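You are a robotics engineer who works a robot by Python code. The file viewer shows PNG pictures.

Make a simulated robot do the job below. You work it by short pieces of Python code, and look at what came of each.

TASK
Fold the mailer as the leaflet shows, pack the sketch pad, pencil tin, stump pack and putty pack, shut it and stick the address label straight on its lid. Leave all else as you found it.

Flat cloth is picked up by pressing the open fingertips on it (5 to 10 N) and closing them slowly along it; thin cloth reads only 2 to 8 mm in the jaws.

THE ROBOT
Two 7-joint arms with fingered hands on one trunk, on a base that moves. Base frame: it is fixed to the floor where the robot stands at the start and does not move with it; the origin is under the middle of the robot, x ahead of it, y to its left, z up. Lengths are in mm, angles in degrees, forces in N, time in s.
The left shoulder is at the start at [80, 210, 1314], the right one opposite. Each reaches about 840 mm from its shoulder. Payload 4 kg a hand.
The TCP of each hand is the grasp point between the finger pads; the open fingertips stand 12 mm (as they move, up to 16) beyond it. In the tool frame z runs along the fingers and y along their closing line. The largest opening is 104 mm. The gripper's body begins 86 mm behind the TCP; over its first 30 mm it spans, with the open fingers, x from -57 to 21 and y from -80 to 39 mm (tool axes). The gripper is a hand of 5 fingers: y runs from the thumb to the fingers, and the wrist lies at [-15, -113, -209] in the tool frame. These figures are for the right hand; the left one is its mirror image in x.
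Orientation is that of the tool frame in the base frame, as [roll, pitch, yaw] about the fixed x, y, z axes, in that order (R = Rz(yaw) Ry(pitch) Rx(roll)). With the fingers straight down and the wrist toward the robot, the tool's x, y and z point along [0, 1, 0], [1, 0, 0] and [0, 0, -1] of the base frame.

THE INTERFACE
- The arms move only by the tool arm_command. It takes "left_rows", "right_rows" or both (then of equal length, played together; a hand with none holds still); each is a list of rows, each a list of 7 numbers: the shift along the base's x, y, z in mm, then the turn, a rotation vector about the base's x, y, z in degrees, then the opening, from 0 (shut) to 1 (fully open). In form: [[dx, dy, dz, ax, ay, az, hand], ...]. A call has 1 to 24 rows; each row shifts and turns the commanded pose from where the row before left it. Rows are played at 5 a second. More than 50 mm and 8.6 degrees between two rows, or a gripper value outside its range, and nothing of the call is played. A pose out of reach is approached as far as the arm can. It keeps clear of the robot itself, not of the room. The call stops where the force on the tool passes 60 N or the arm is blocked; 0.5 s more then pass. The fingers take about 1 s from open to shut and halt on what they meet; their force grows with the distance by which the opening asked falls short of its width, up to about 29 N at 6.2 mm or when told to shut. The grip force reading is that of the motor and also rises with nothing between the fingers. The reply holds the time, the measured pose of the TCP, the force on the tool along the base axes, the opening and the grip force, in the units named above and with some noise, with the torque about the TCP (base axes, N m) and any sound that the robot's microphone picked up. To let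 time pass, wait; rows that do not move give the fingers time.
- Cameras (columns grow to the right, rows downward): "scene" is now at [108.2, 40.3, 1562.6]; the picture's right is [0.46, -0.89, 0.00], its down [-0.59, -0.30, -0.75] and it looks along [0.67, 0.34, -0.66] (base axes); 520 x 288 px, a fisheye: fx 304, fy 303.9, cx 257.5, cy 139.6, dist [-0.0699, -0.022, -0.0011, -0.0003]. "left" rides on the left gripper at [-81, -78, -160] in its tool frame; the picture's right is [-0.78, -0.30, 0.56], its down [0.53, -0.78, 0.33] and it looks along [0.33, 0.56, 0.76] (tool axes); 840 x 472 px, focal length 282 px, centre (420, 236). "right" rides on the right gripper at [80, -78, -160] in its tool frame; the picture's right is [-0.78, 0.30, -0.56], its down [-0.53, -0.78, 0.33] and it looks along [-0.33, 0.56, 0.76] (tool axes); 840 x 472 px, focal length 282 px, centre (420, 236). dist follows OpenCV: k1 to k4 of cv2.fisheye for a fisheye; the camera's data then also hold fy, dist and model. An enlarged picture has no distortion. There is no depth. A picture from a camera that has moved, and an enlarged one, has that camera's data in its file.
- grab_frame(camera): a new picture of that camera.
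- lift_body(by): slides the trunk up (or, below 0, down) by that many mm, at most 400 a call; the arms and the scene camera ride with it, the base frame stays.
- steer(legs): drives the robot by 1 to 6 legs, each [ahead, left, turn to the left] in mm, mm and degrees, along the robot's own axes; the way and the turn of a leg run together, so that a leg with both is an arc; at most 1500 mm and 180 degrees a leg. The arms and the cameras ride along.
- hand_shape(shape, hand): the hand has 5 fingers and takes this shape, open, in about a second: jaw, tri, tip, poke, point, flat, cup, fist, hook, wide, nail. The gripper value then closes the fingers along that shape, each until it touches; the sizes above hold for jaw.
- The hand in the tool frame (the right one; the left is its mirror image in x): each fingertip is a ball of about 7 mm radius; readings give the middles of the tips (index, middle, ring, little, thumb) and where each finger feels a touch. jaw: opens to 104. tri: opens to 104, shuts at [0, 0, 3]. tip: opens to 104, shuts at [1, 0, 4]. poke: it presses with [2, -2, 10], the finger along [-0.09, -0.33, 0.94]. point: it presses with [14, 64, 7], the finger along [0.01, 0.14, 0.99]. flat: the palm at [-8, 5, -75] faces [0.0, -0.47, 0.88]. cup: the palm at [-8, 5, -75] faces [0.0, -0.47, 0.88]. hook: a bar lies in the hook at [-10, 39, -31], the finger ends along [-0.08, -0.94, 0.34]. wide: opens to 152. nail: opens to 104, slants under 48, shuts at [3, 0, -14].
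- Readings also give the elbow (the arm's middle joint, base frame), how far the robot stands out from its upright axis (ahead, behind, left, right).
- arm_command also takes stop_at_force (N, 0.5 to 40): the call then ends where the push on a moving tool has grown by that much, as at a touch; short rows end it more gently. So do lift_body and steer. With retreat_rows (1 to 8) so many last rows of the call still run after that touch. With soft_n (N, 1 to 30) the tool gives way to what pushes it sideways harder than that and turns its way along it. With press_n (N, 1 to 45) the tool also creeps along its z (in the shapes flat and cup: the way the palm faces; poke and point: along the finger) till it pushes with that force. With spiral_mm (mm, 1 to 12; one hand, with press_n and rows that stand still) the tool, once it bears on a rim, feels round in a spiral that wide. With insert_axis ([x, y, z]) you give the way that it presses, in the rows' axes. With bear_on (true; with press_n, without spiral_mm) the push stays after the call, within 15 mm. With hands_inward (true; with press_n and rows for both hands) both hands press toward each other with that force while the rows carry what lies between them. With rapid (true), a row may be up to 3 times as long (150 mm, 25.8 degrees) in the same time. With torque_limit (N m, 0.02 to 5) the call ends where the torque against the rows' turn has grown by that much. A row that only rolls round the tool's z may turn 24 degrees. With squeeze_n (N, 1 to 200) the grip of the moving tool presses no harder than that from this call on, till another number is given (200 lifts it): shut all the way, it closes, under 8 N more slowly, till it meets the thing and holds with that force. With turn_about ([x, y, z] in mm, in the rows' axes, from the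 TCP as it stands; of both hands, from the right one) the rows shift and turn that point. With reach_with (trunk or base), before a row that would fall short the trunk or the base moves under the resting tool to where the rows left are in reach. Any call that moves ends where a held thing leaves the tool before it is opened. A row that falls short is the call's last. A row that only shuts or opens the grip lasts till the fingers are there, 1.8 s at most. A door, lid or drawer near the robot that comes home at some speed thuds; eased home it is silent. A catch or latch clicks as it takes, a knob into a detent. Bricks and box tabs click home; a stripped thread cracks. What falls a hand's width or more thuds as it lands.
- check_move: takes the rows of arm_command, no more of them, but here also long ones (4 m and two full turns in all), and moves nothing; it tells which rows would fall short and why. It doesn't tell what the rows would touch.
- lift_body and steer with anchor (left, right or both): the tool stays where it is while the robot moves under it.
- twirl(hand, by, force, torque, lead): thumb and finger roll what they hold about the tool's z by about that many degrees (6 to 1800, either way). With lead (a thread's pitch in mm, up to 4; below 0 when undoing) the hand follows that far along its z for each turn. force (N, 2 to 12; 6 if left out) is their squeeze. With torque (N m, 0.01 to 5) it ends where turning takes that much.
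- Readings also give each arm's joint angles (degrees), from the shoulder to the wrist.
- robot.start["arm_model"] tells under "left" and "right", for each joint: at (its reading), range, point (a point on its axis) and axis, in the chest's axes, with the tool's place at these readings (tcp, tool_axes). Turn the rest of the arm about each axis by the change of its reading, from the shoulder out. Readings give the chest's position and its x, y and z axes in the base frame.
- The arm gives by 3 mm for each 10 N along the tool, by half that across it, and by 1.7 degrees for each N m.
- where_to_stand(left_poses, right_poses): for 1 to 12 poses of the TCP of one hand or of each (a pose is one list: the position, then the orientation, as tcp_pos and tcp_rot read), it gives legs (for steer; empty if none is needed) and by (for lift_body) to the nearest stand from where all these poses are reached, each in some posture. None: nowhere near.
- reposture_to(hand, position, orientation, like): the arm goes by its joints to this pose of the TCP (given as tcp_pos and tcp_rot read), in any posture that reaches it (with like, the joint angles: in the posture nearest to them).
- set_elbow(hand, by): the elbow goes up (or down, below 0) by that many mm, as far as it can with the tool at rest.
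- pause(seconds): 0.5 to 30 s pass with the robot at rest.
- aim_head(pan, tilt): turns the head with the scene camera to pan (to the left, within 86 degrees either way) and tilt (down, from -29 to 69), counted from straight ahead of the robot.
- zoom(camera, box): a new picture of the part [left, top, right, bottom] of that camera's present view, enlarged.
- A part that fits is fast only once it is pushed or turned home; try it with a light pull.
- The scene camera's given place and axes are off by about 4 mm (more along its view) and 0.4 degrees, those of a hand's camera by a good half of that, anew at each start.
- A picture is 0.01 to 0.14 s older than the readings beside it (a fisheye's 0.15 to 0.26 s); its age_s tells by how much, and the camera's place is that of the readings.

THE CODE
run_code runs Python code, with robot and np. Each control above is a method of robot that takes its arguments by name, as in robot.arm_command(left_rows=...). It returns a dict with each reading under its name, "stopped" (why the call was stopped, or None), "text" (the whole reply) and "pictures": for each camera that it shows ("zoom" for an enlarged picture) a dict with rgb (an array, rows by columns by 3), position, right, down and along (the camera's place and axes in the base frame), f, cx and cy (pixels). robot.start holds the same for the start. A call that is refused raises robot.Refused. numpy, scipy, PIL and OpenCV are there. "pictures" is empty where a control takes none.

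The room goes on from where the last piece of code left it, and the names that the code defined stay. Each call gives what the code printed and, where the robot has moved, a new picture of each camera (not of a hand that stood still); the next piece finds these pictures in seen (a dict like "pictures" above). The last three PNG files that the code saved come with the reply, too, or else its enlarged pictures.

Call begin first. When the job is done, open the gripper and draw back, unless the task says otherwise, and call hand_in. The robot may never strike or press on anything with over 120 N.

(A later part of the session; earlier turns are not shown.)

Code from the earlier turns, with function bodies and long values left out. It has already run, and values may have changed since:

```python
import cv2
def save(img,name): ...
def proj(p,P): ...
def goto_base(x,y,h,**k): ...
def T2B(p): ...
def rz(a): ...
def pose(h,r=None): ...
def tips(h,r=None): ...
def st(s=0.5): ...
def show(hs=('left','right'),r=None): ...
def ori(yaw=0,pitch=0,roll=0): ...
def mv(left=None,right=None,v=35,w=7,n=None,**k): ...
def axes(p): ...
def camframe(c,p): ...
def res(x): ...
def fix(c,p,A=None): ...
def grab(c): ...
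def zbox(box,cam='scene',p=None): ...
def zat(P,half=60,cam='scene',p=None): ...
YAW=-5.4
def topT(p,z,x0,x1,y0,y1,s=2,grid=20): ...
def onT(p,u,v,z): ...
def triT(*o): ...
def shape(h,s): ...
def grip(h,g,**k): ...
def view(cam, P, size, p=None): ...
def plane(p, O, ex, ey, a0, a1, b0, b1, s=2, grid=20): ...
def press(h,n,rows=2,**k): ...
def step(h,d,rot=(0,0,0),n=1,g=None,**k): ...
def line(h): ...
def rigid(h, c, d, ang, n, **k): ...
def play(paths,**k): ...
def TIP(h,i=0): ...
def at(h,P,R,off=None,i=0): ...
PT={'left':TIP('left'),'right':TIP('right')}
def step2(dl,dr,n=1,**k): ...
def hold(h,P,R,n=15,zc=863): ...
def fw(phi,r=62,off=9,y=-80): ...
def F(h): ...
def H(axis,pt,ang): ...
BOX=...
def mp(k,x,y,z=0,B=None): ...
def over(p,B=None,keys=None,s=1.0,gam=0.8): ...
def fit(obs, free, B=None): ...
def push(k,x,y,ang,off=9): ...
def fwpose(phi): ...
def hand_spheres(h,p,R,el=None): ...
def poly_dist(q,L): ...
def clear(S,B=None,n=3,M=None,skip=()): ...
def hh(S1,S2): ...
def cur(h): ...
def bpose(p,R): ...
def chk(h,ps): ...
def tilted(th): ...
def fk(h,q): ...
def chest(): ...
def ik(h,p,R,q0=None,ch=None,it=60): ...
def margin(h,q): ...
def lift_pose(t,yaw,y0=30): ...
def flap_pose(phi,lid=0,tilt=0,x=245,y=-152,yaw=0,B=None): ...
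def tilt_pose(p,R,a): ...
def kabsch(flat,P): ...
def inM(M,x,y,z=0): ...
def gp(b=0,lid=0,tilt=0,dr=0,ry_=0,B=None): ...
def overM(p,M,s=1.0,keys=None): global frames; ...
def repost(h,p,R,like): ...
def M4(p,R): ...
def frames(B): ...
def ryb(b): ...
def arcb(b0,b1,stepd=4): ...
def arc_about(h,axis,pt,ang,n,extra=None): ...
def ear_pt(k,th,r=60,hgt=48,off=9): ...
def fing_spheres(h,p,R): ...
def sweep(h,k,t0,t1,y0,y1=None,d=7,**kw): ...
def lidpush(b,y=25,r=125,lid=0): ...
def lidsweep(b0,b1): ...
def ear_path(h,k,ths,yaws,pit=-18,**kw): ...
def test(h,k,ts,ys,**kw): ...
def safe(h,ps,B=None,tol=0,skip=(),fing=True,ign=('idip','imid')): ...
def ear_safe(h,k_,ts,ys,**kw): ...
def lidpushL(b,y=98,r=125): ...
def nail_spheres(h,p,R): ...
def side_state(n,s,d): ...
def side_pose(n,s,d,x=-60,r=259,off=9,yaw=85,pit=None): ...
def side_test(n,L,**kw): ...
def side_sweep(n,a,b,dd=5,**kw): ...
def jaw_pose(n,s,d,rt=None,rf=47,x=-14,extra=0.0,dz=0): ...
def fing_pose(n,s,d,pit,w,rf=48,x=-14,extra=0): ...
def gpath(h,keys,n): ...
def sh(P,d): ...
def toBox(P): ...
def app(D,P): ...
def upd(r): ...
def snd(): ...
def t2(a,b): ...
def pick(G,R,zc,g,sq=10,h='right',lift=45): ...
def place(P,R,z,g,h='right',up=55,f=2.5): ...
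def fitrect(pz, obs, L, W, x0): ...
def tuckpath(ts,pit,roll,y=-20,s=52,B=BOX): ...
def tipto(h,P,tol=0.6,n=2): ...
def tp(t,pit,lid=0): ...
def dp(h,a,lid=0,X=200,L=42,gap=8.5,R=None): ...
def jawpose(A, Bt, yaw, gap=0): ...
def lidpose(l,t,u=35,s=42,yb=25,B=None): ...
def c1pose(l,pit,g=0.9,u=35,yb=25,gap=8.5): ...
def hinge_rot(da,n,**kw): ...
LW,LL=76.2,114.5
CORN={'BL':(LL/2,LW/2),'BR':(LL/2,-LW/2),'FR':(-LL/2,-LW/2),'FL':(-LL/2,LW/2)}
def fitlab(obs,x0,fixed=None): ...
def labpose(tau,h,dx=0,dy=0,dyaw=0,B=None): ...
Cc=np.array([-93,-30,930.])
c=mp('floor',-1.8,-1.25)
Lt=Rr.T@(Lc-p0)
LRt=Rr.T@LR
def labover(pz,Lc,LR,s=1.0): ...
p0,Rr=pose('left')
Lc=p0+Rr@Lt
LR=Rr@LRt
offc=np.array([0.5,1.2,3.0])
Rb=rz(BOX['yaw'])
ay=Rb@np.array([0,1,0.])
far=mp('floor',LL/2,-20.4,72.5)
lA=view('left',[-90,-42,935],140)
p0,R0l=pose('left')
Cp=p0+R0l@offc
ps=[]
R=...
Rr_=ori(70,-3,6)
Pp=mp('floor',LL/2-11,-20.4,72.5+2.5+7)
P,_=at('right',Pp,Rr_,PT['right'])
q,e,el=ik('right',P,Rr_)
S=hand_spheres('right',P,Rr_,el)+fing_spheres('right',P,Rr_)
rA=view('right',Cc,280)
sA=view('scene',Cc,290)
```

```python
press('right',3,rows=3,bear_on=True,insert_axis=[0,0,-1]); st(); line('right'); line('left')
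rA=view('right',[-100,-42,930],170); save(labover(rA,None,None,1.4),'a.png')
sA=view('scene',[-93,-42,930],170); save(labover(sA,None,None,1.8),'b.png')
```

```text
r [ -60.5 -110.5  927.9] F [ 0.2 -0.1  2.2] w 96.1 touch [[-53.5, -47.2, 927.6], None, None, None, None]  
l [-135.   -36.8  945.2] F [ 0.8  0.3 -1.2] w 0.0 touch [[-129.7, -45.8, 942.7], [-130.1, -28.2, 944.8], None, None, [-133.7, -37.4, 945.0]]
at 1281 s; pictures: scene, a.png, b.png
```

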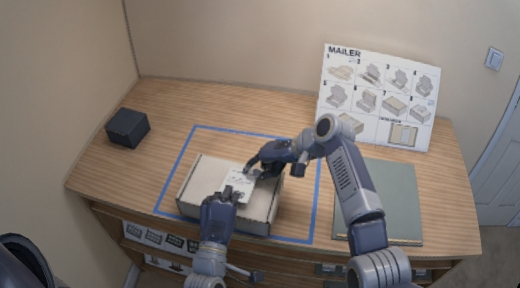

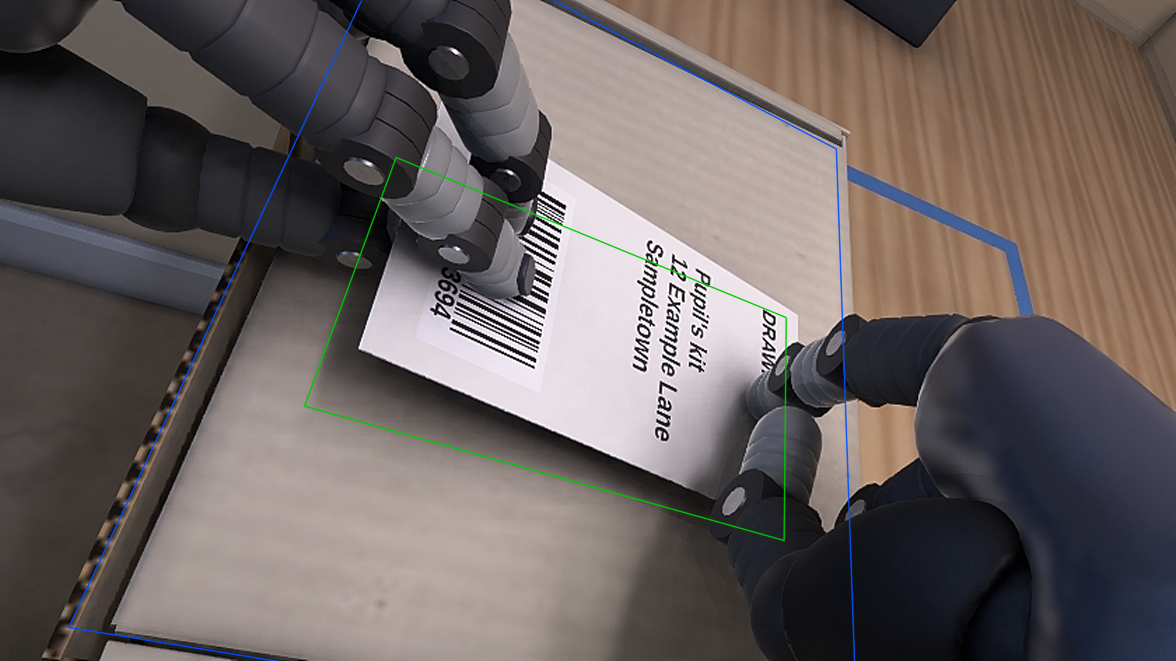

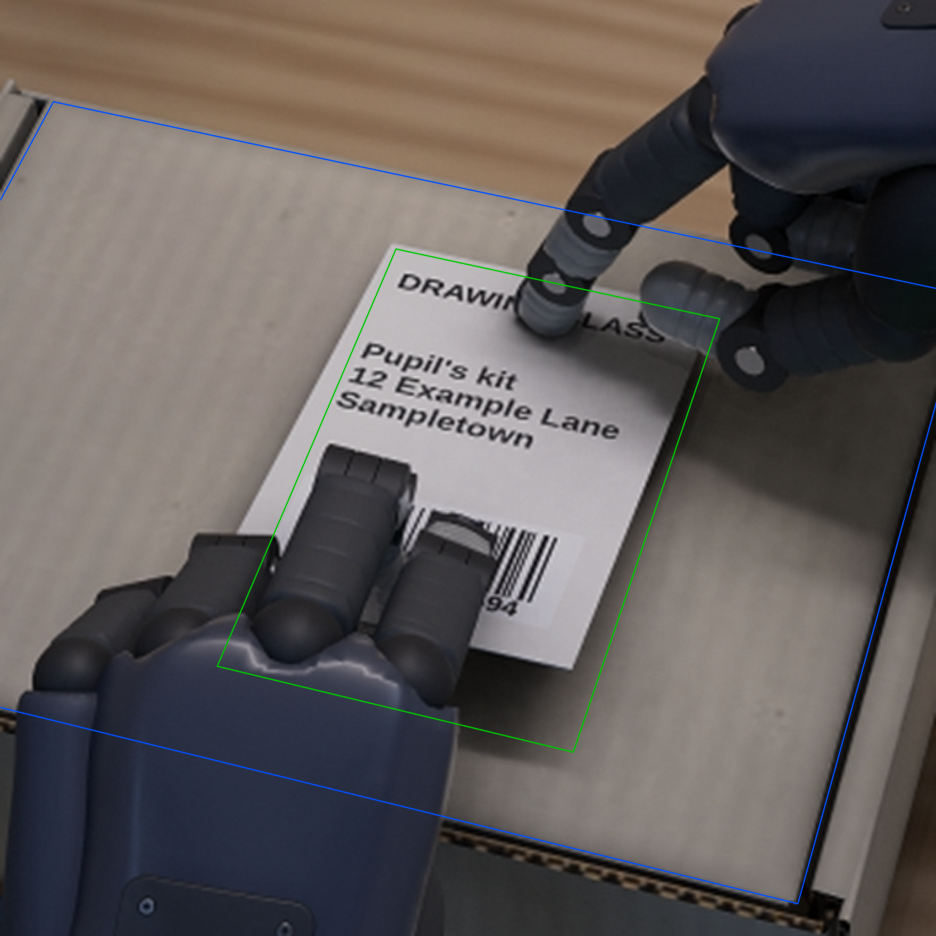

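```python
X,e=triT((rA,359/1.4,349/1.4),(sA,573/1.8,669/1.8)); print('FR',toBox(X),e)
print('BL',toBox(onT(sA,393/1.8,243/1.8,924)), 'FR by z',toBox(onT(sA,573/1.8,669/1.8,923.5+114.5*np.sin(np.radians(12.2)))))
print('left edge',toBox(onT(sA,238/1.8,532/1.8,923.5+100*np.sin(np.radians(12.2)))))
```

```text
FR [-50.8 -56.6  93.5] [1.1, 1.1]
BL [58.2 18.4 73. ] FR by z [-53.6 -58.1  96.7]
left edge [-38.5  17.9  93.6]
at 1281 s; pictures: none, as the robot has not moved
```

```python
step('left',[0,0,1.5],n=3,g=0.09); st(); line('left'); line('right'); print(tips('left')[[0,4]])
rA=view('right',[-110,-42,930],150); save(labover(rA,None,None,1.0),'a.png')
ux=rz(BOX['yaw'])@np.array([1,0,0.])
step('left',-ux*10+[0,0,-1],n=6,stop_at_force=3); st(); line('left'); line('right'); print(tips('left')[[0,4]])
rA=view('right',[-110,-42,930],150); save(labover(rA,None,None,1.0),'b.png')
```

```text
l [-137.  -37.  947.] F [1.4 0.4 1.5] w 9.1 touch [None, None, None, None, [-137.6, -35.1, 943.1]]  
r [ -60.2 -109.8  926.5] F [-0.3 -0.2  2.2] w 96.1 touch [[-52.2, -45.9, 927.6], None, None, None, None]  
[[-128.1  -45.6  954.9]
 [-140.4  -35.9  936.1]]
l [-144.9  -36.8  946.2] F [ 0.7 -0.5 -0.5] w 9.1 touch [None, None, None, None, [-146.4, -35.5, 943.0]]  
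r [ -60.2 -109.6  926.3] F [1.9 0.4 2.6] w 96.1 touch [[-52.4, -46.3, 926.8], None, None, None, None]  
[[-135.9  -45.5  954.1]
 [-147.7  -35.9  935.9]]
at 1286 s; pictures: scene, left, a.png, b.png
```

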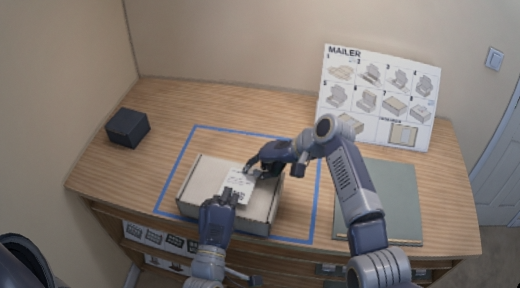

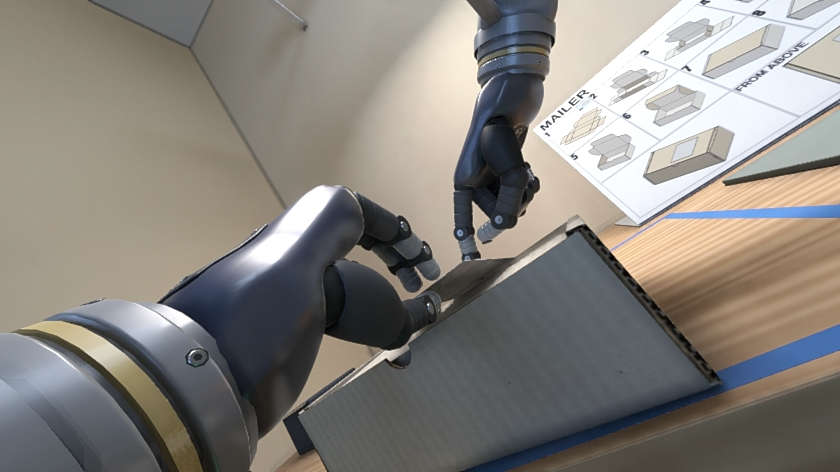

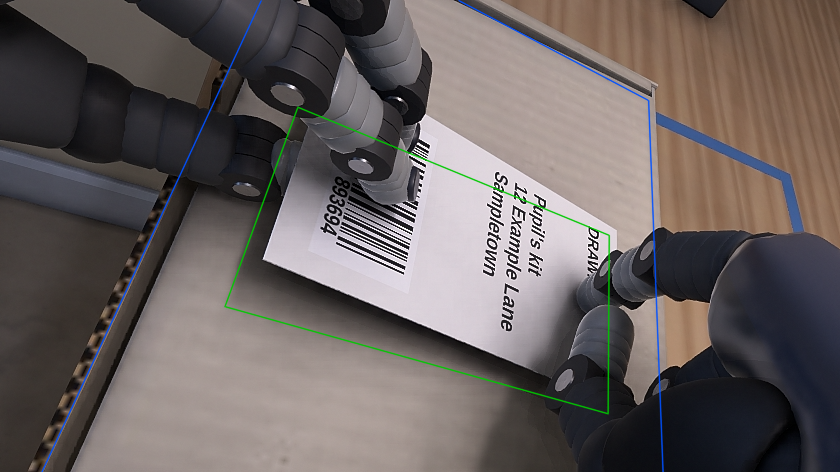

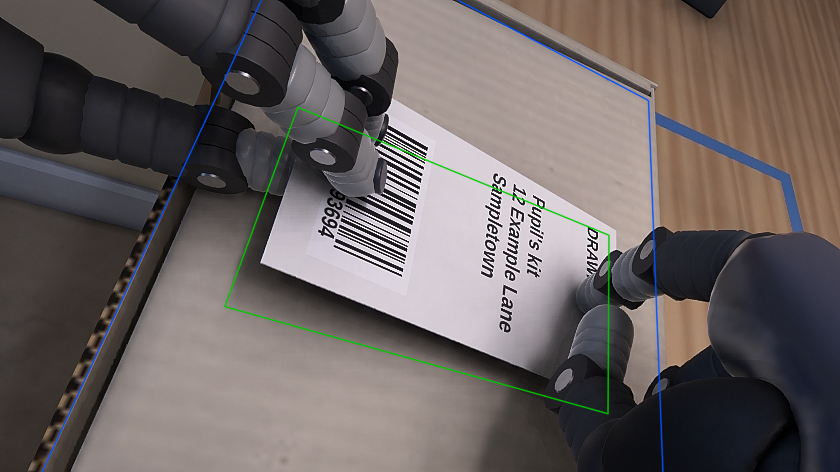

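```python
step('left',-ux*14+[0,0,0.5],n=9,stop_at_force=3); st(1.0); line('left'); line('right'); print(tips('left')[[0,4]])
rA=view('right',[-110,-42,930],170); save(labover(rA,None,None,1.0),'a.png')
sA=view('scene',[-93,-42,930],200); save(labover(sA,None,None,1.8),'b.png')
```

```text
l [-158.8  -35.3  946.5] F [ 0.5  0.  -0.5] w 8.2 touch None  
r [ -60.1 -110.   926.5] F [-0.4 -1.   2.2] w 0.0 touch [[-51.4, -46.5, 926.3], None, None, None, None]  
[[-149.4  -43.6  955.3]
 [-161.5  -33.9  933.2]]
at 1289 s; pictures: scene, right, left, a.png, b.png
```

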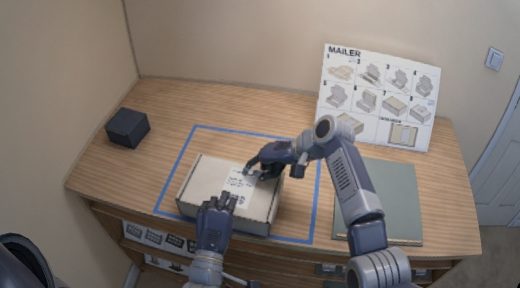

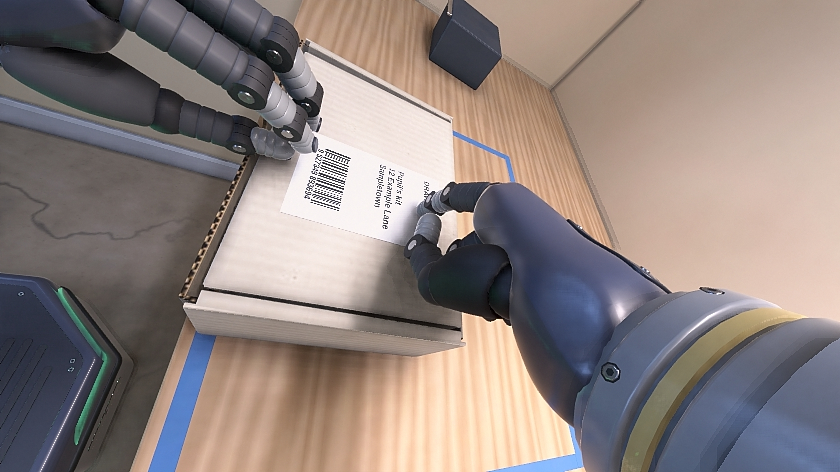

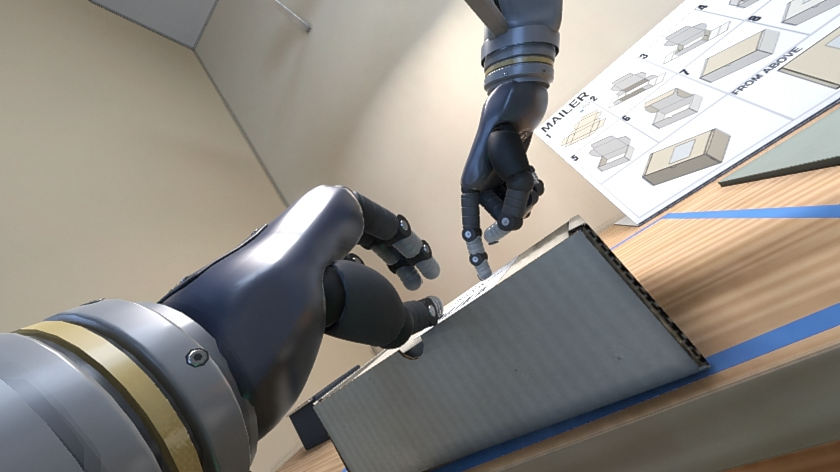

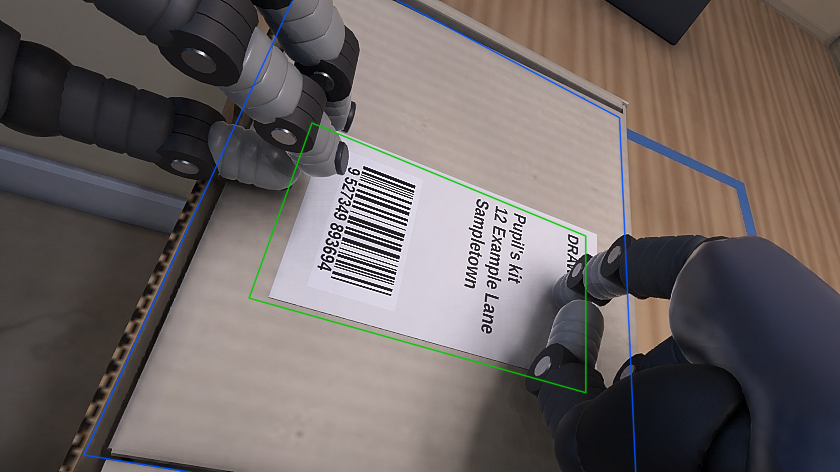

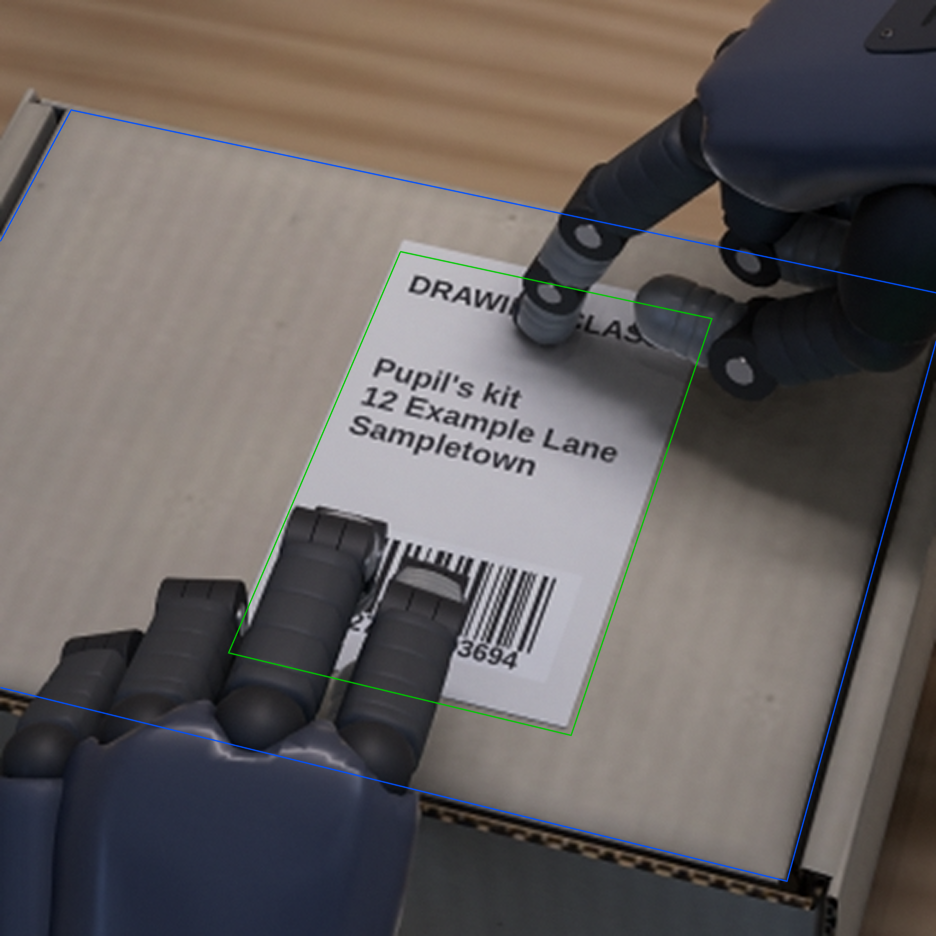

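```python
step('left',[-30,0,18],n=4); p0,_=pose('left')
mv(left=([-190,130,1010],ori(0,-60,0)),v=25)
press('right',7,rows=6,insert_axis=[0,0,-1]); line('right')
press('right',1,rows=3,insert_axis=[0,0,-1]); step('right',[0,0,12],n=6); line('right')
def dab(bx,by,n=7):
    Pq=mp('floor',2+bx,-20.2+by,72.5+7.5)
    mv(right=at('right',Pq+[0,0,9],Rr_,PT['right']),v=15); st()
    step('right',[0,0,-13],n=8,stop_at_force=2)
    press('right',n,rows=6,insert_axis=[0,0,-1]); print(bx,by,toBox(tips('right')[0]),F('right'))
    press('right',1,rows=2,insert_axis=[0,0,-1]); step('right',[0,0,12],n=5)
dab(0,0); dab(-45,0)
st(); sA=view('scene',[-93,-30,925],290); save(labover(sA,None,None,1.8),'b.png')
```

```text
r [ -59.2 -108.8  924.1] F [ 0.2 -1.2  6.5] w 96.1 touch [[-48.7, -41.5, 925.7], None, None, None, None]  
r [ -58.7 -110.   935. ] F [0.2 0.4 0. ] w 0.0 touch None  
0 0 [ -0.2 -17.8  77.4] [ 0.4 -0.3  6.4]
-45 0 [-43.2 -18.2  76.9] [-1.3 -0.8  6.7]
at 1313 s; pictures: scene, right, left, b.png
```

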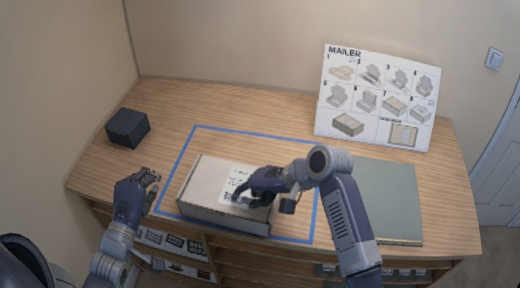

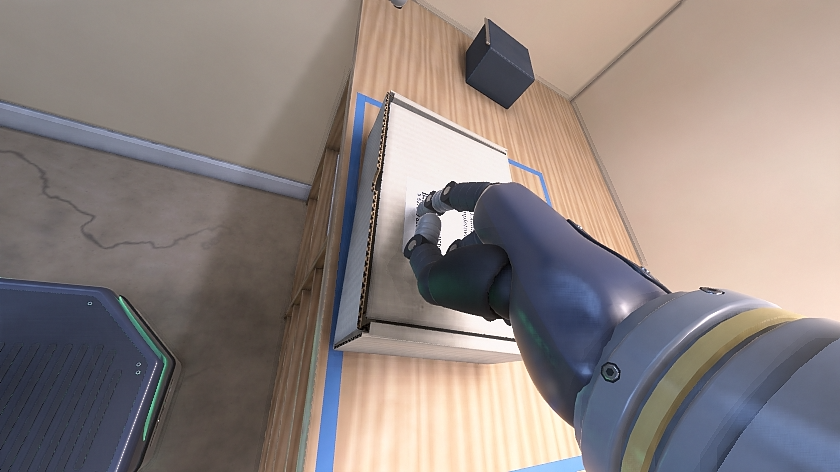

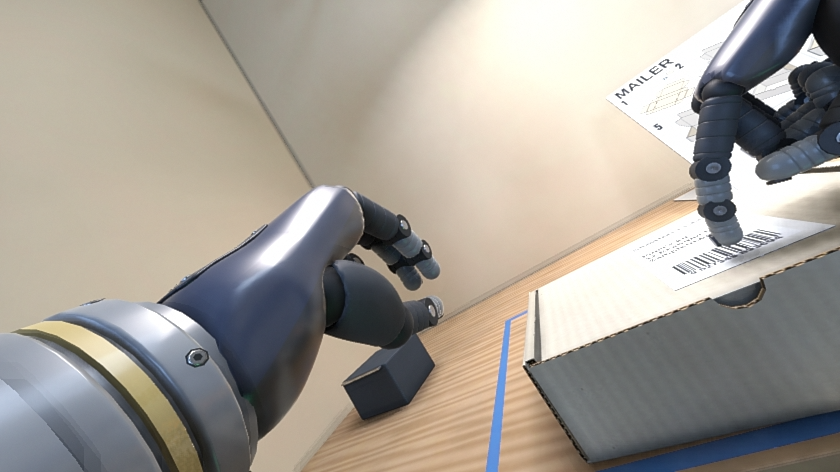

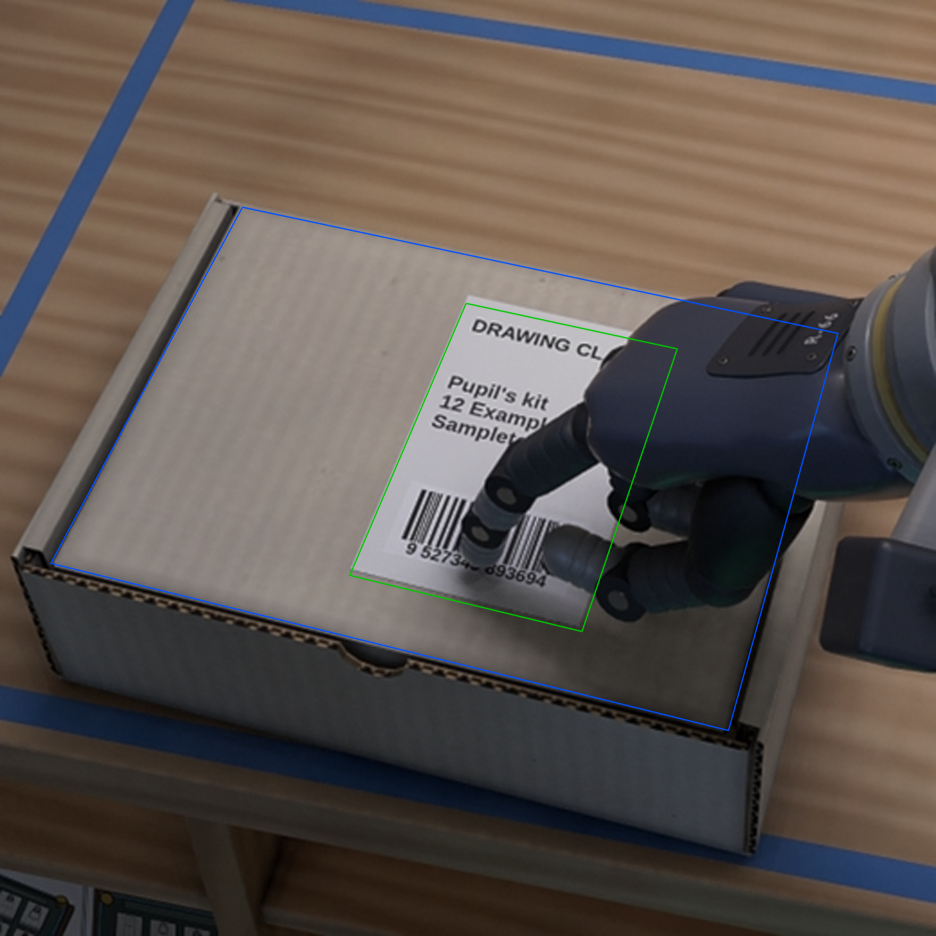

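```python
for bx,by in [(-46,27),(-46,-27),(0,-27),(46,-27),(46,27),(0,27)]: dab(bx,by,8)
dab(0,0,10)
mv(right=at('right',[-60,-120,1000],Rr_,PT['right']),v=25)
mv(right=at('right',[-20,-200,1020],ori(45,-10,10),PT['right']),v=25); st(1.0)
sA=view('scene',[-93,-25,925],300); save(cv2.resize(sA['rgb'],None,fx=1.8,fy=1.8,interpolation=cv2.INTER_CUBIC),'b.png')
save(topT(sA,923.5,-190,5,-160,115,s=3.5,grid=1000),'c.png')
rA=view('right',[-93,-25,915],320); save(rA['rgb'],'a.png')
```

```text
-46 27 [-45.1   6.6  76.4] [-0.9 -1.7  7.1]
-46 -27 [-45.2 -46.1  76.8] [-0.9 -0.4  6.5]
0 -27 [  4.7 -45.2  77.9] [-1.4 -2.8  8.4]
46 -27 [ 47.7 -46.8  79.5] [-0.4 -1.8  7. ]
46 27 [46.8  9.6 79.6] [-1.3 -1.7  8.3]
0 27 [ 2.1  8.1 77.6] [-1.  -0.4  8. ]
0 0 [  3.6 -21.3  78. ] [-0.2 -1.   9. ]
at 1370 s; pictures: scene, right, b.png, c.png, a.png
```

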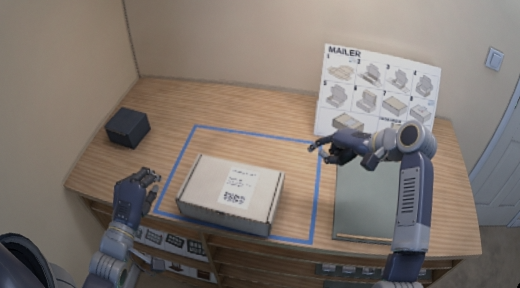

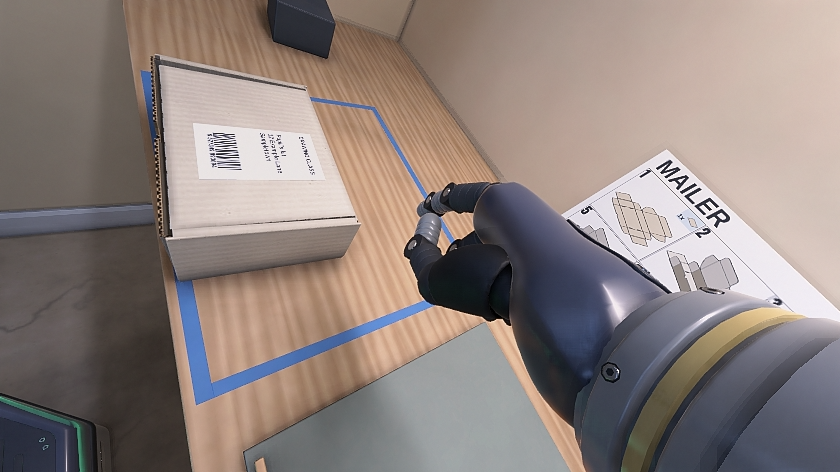

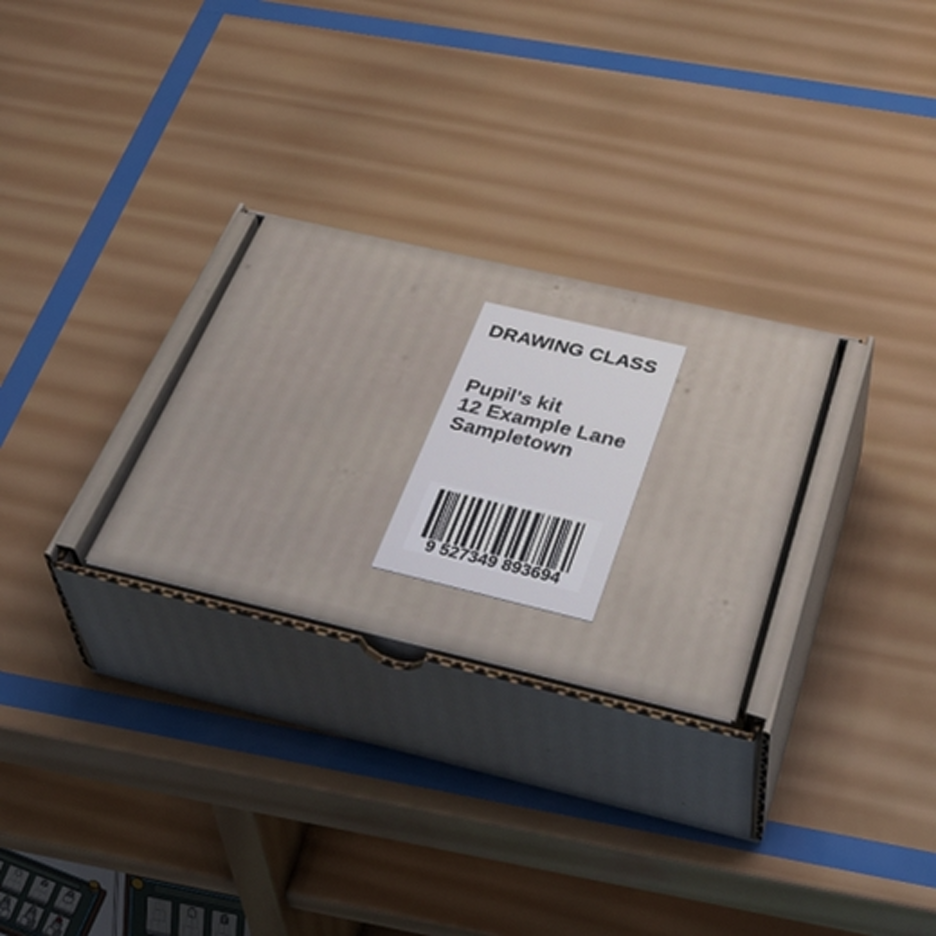

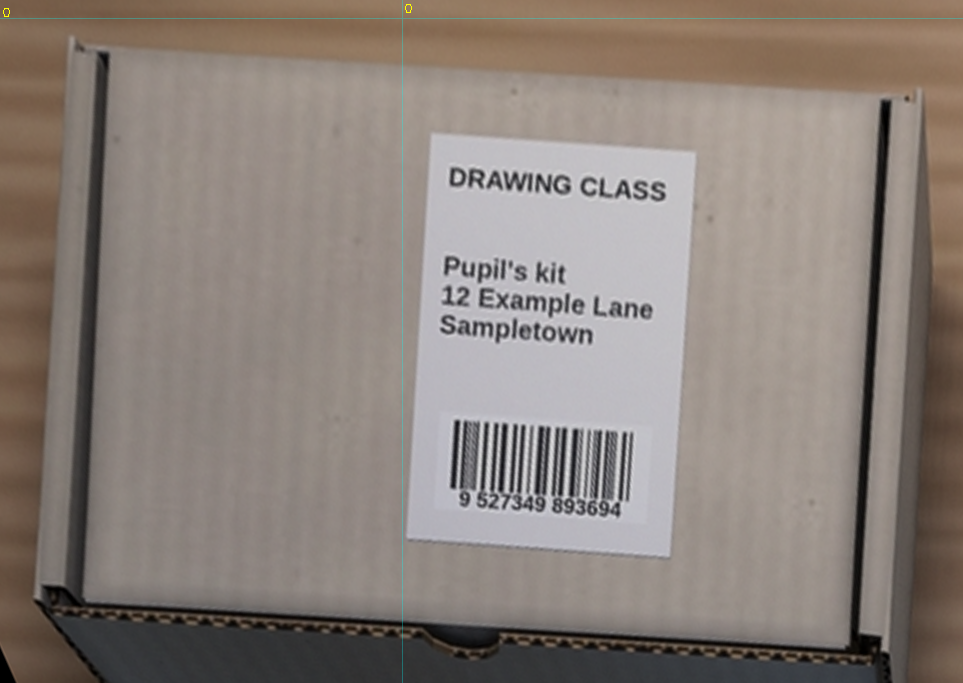

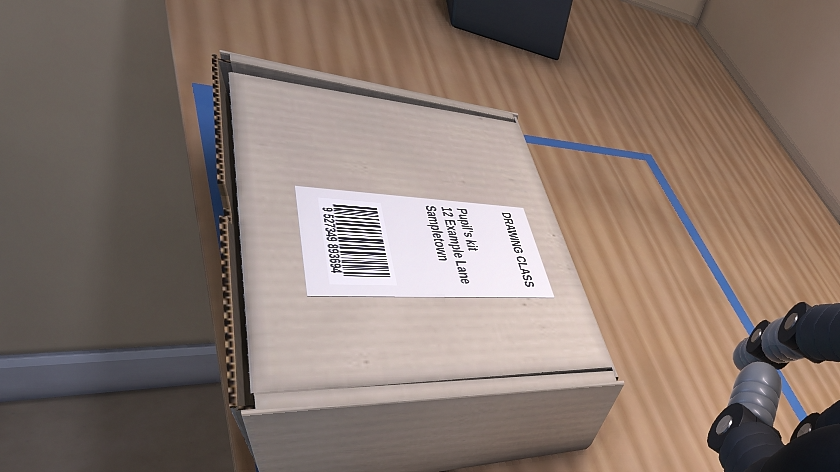

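```python
mv(right=at('right',[-60,-300,1020],ori(20,-10,10),PT['right']),v=30)
upd(goto_base(*T2B([-690,-190,0])[:2],YAW)); st()
grip('left',0.0)
Rq=ori(-3,-50,0); Pq=mp('floor',-82,-3,35); print(Pq)
ps=[(Pq+[-70,0,90],Rq),(Pq+[-30,0,3],Rq),(Pq+[35,-2,3],Rq)]
for P,R in ps:
    q,e,el=ik('left',P,R); print(round(e),q.round(),clear(hand_spheres('left',P,R,el),n=2))
mv(left=ps[0],v=25); mv(left=ps[1],v=15,stop_at_force=3); st(); line('left')
step('left',ux*62,n=22,stop_at_force=5); st(); line('left')
step('left',-ux*35,n=4); step('left',[-20,0,80],n=4); st(1.0)
sA=view('scene',[-50,-25,915],380); save(cv2.resize(sA['rgb'],None,fx=1.8,fy=1.8,interpolation=cv2.INTER_CUBIC),'b.png')
```

```text
[-176.9  -20.7  886. ]
0 [ -2. -30.  -2. 111.  10.   7. -11.] [(153, 'mcp', 'f'), (163, 'mcp', 'tuck')]
0 [-13. -19.   5.  88.  16.  19. -13.] [(68, 'mcp', 'f'), (79, 'mcp', 'tuck')]
0 [-25.  -8.  17.  79.  17.  15. -14.] [(23, 'mcp', 'f'), (29, 'mcp', 'tuck')]
l [-209.1  -19.7  885.6] F [ 0.6  0.1 -0.5] w 0.1 touch None  
l [-145.8  -23.2  886.2] F [-0.9  0.1 -0.4] w 0.1 touch [None, [-128.9, -16.0, 905.2], None, None, None]
at 1391 s; pictures: scene, right, left, b.png
```

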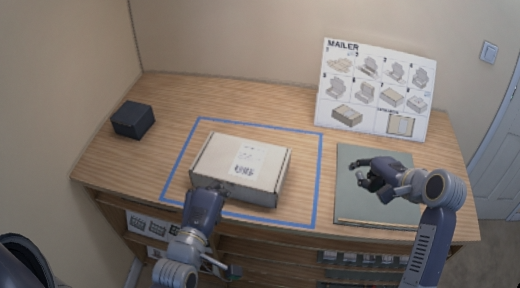

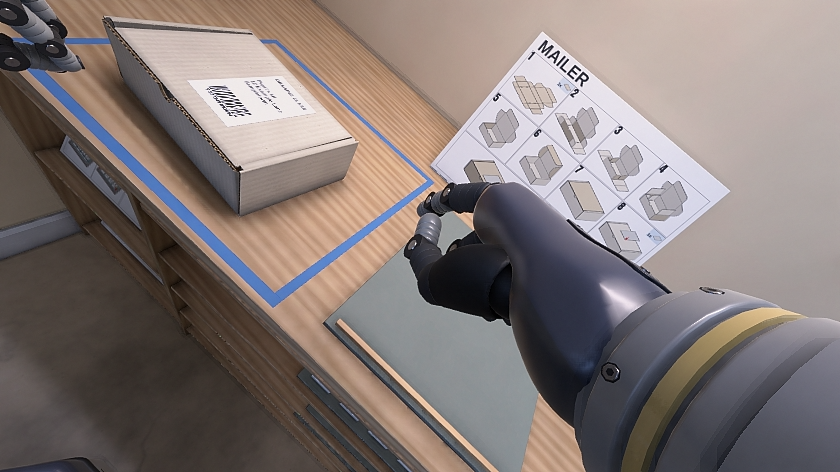

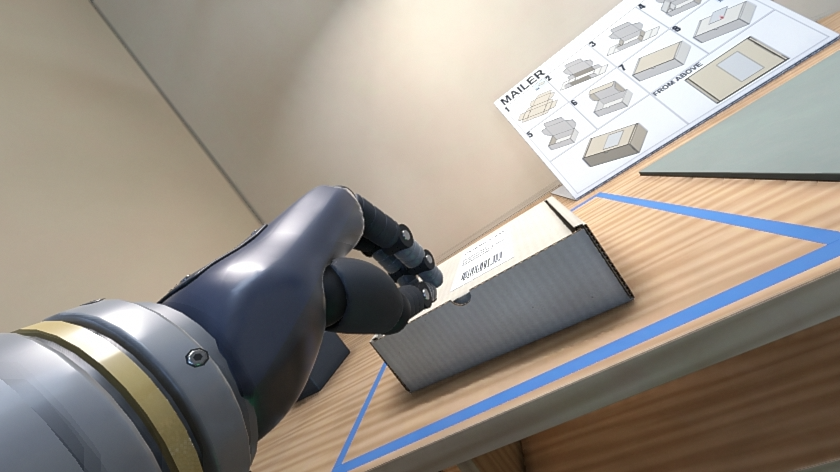

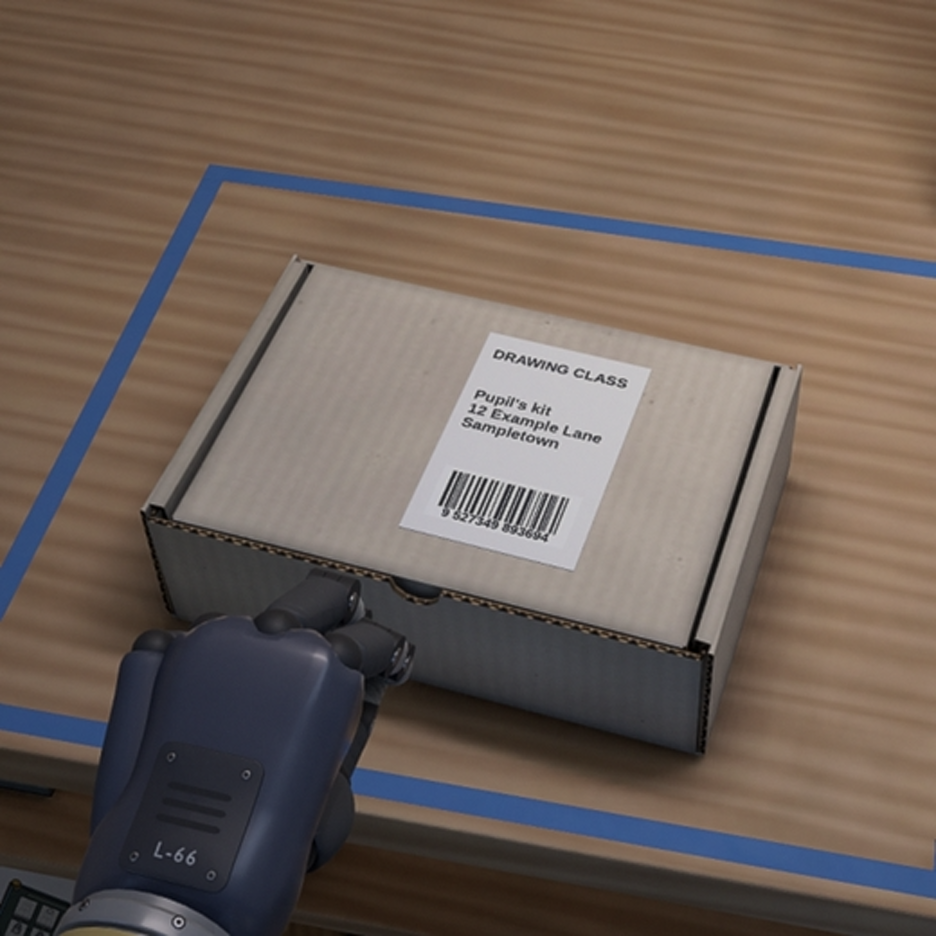

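```python
mv(left=([-240,100,1020],ori(0,-45,0)),right=([-190,-400,1030],ori(0,-25,0)),v=25)
shape('left','jaw'); shape('right','jaw')
upd(goto_base(*T2B([-760,-150,0])[:2],YAW))
upd(robot.aim_head(pan=5,tilt=40))
st(20); show()
sF=view('scene',[-45,-25,915],380); save(cv2.resize(sF['rgb'],None,fx=1.8,fy=1.8,interpolation=cv2.INTER_CUBIC),'a.png')
p=grab('scene'); save(topT(p,857,-220,420,-640,560,s=0.9,grid=100),'b.png')
s0=robot.start['pictures']['scene']; save(cv2.resize(np.asarray(s0['rgb']),None,fx=1.8,fy=1.8,interpolation=cv2.INTER_CUBIC),'c.png')
```

```text
t=1418.6 stop=None {}
  left p [-312.9  139.3 1018.3] ypr [  0.7 -45.1  -0.3] F [ 0.3 -0.7 -0.9] w 98.3 gf 0.0 el [-843.8  158.7 1067.7]
  right p [-258.1 -357.8 1028.7] ypr [  0.3 -24.9  -0. ] F [-0.4 -0.4 -0.4] w 99.0 gf 0.1 el [-700.  -357.5  999.1]
at 1419 s; pictures: scene, right, left, a.png, b.png, c.png
```

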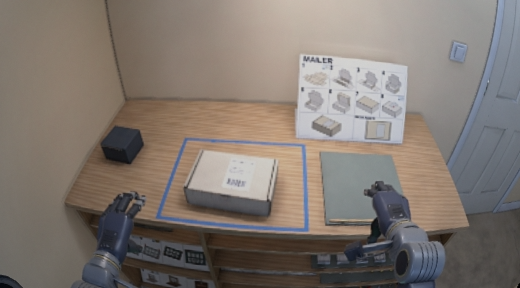

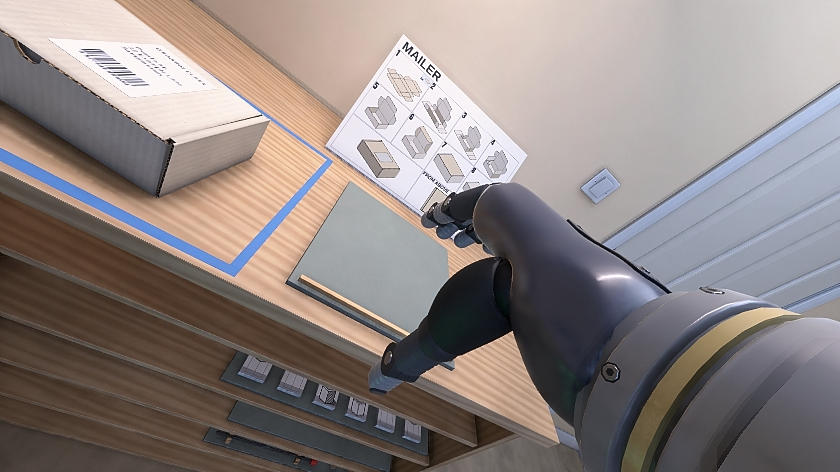

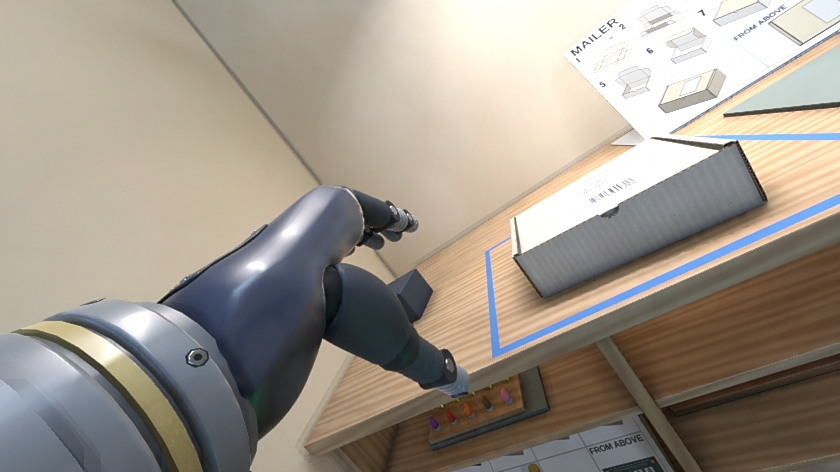

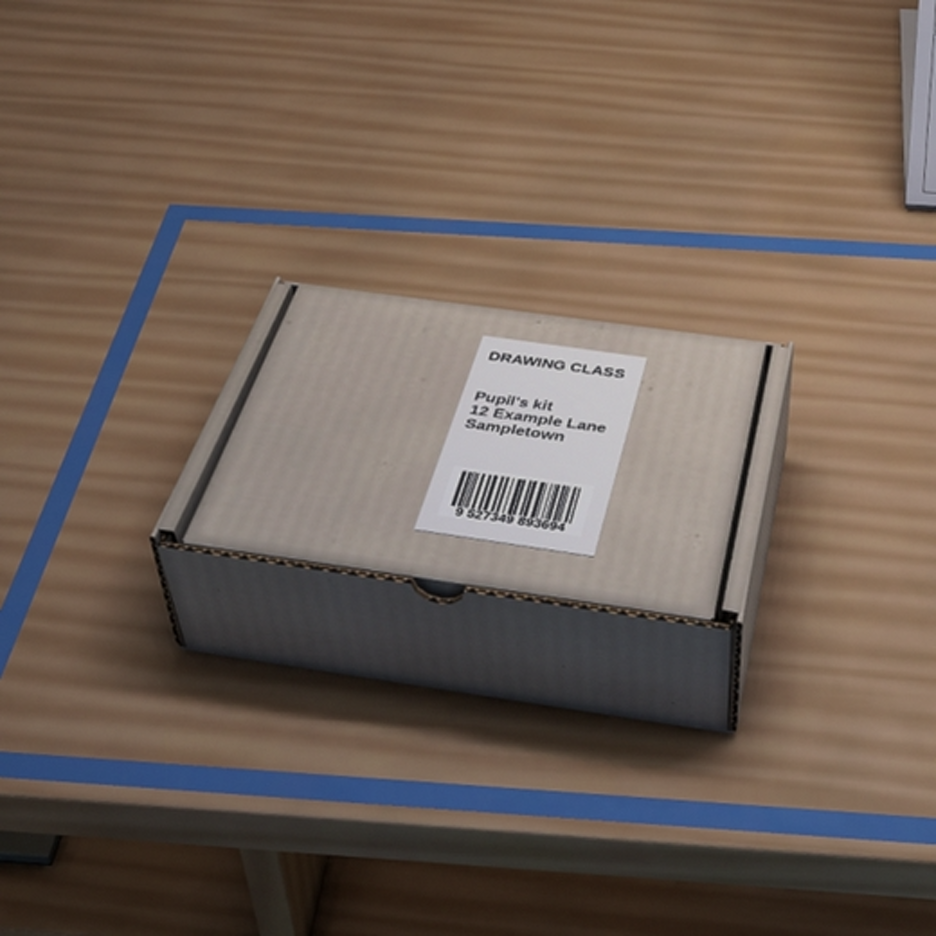

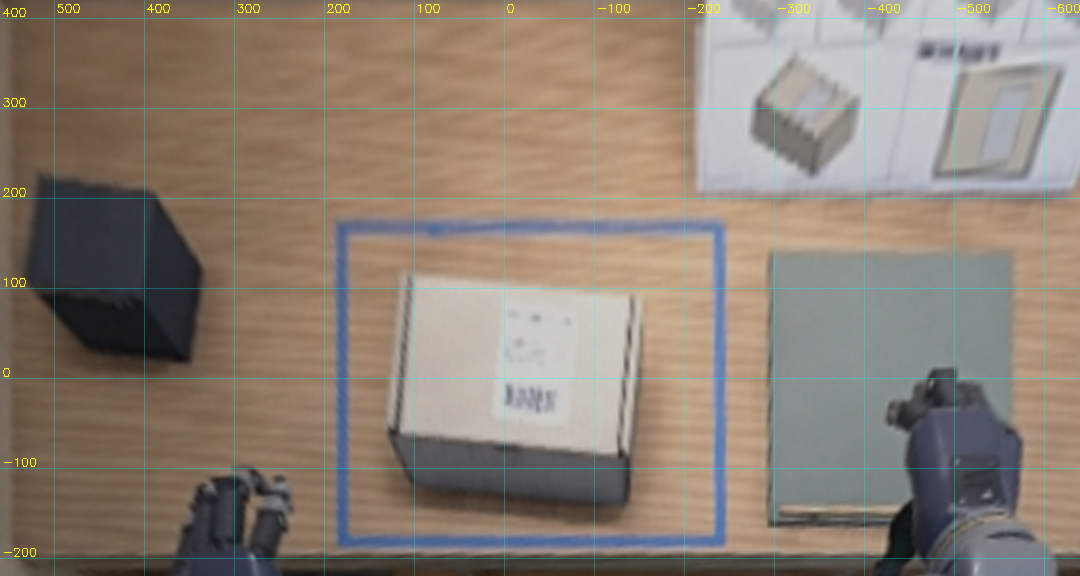

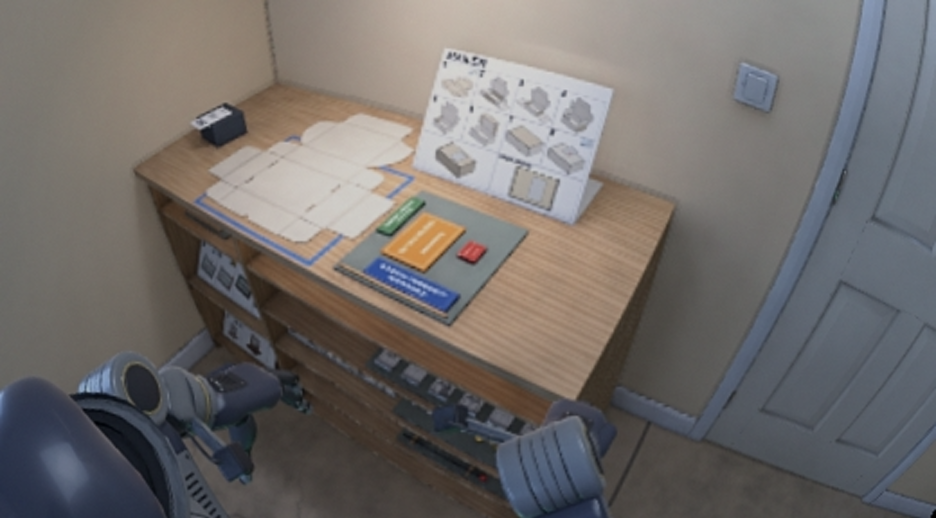

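Request:
hand_in()

```text
Handed in.
```

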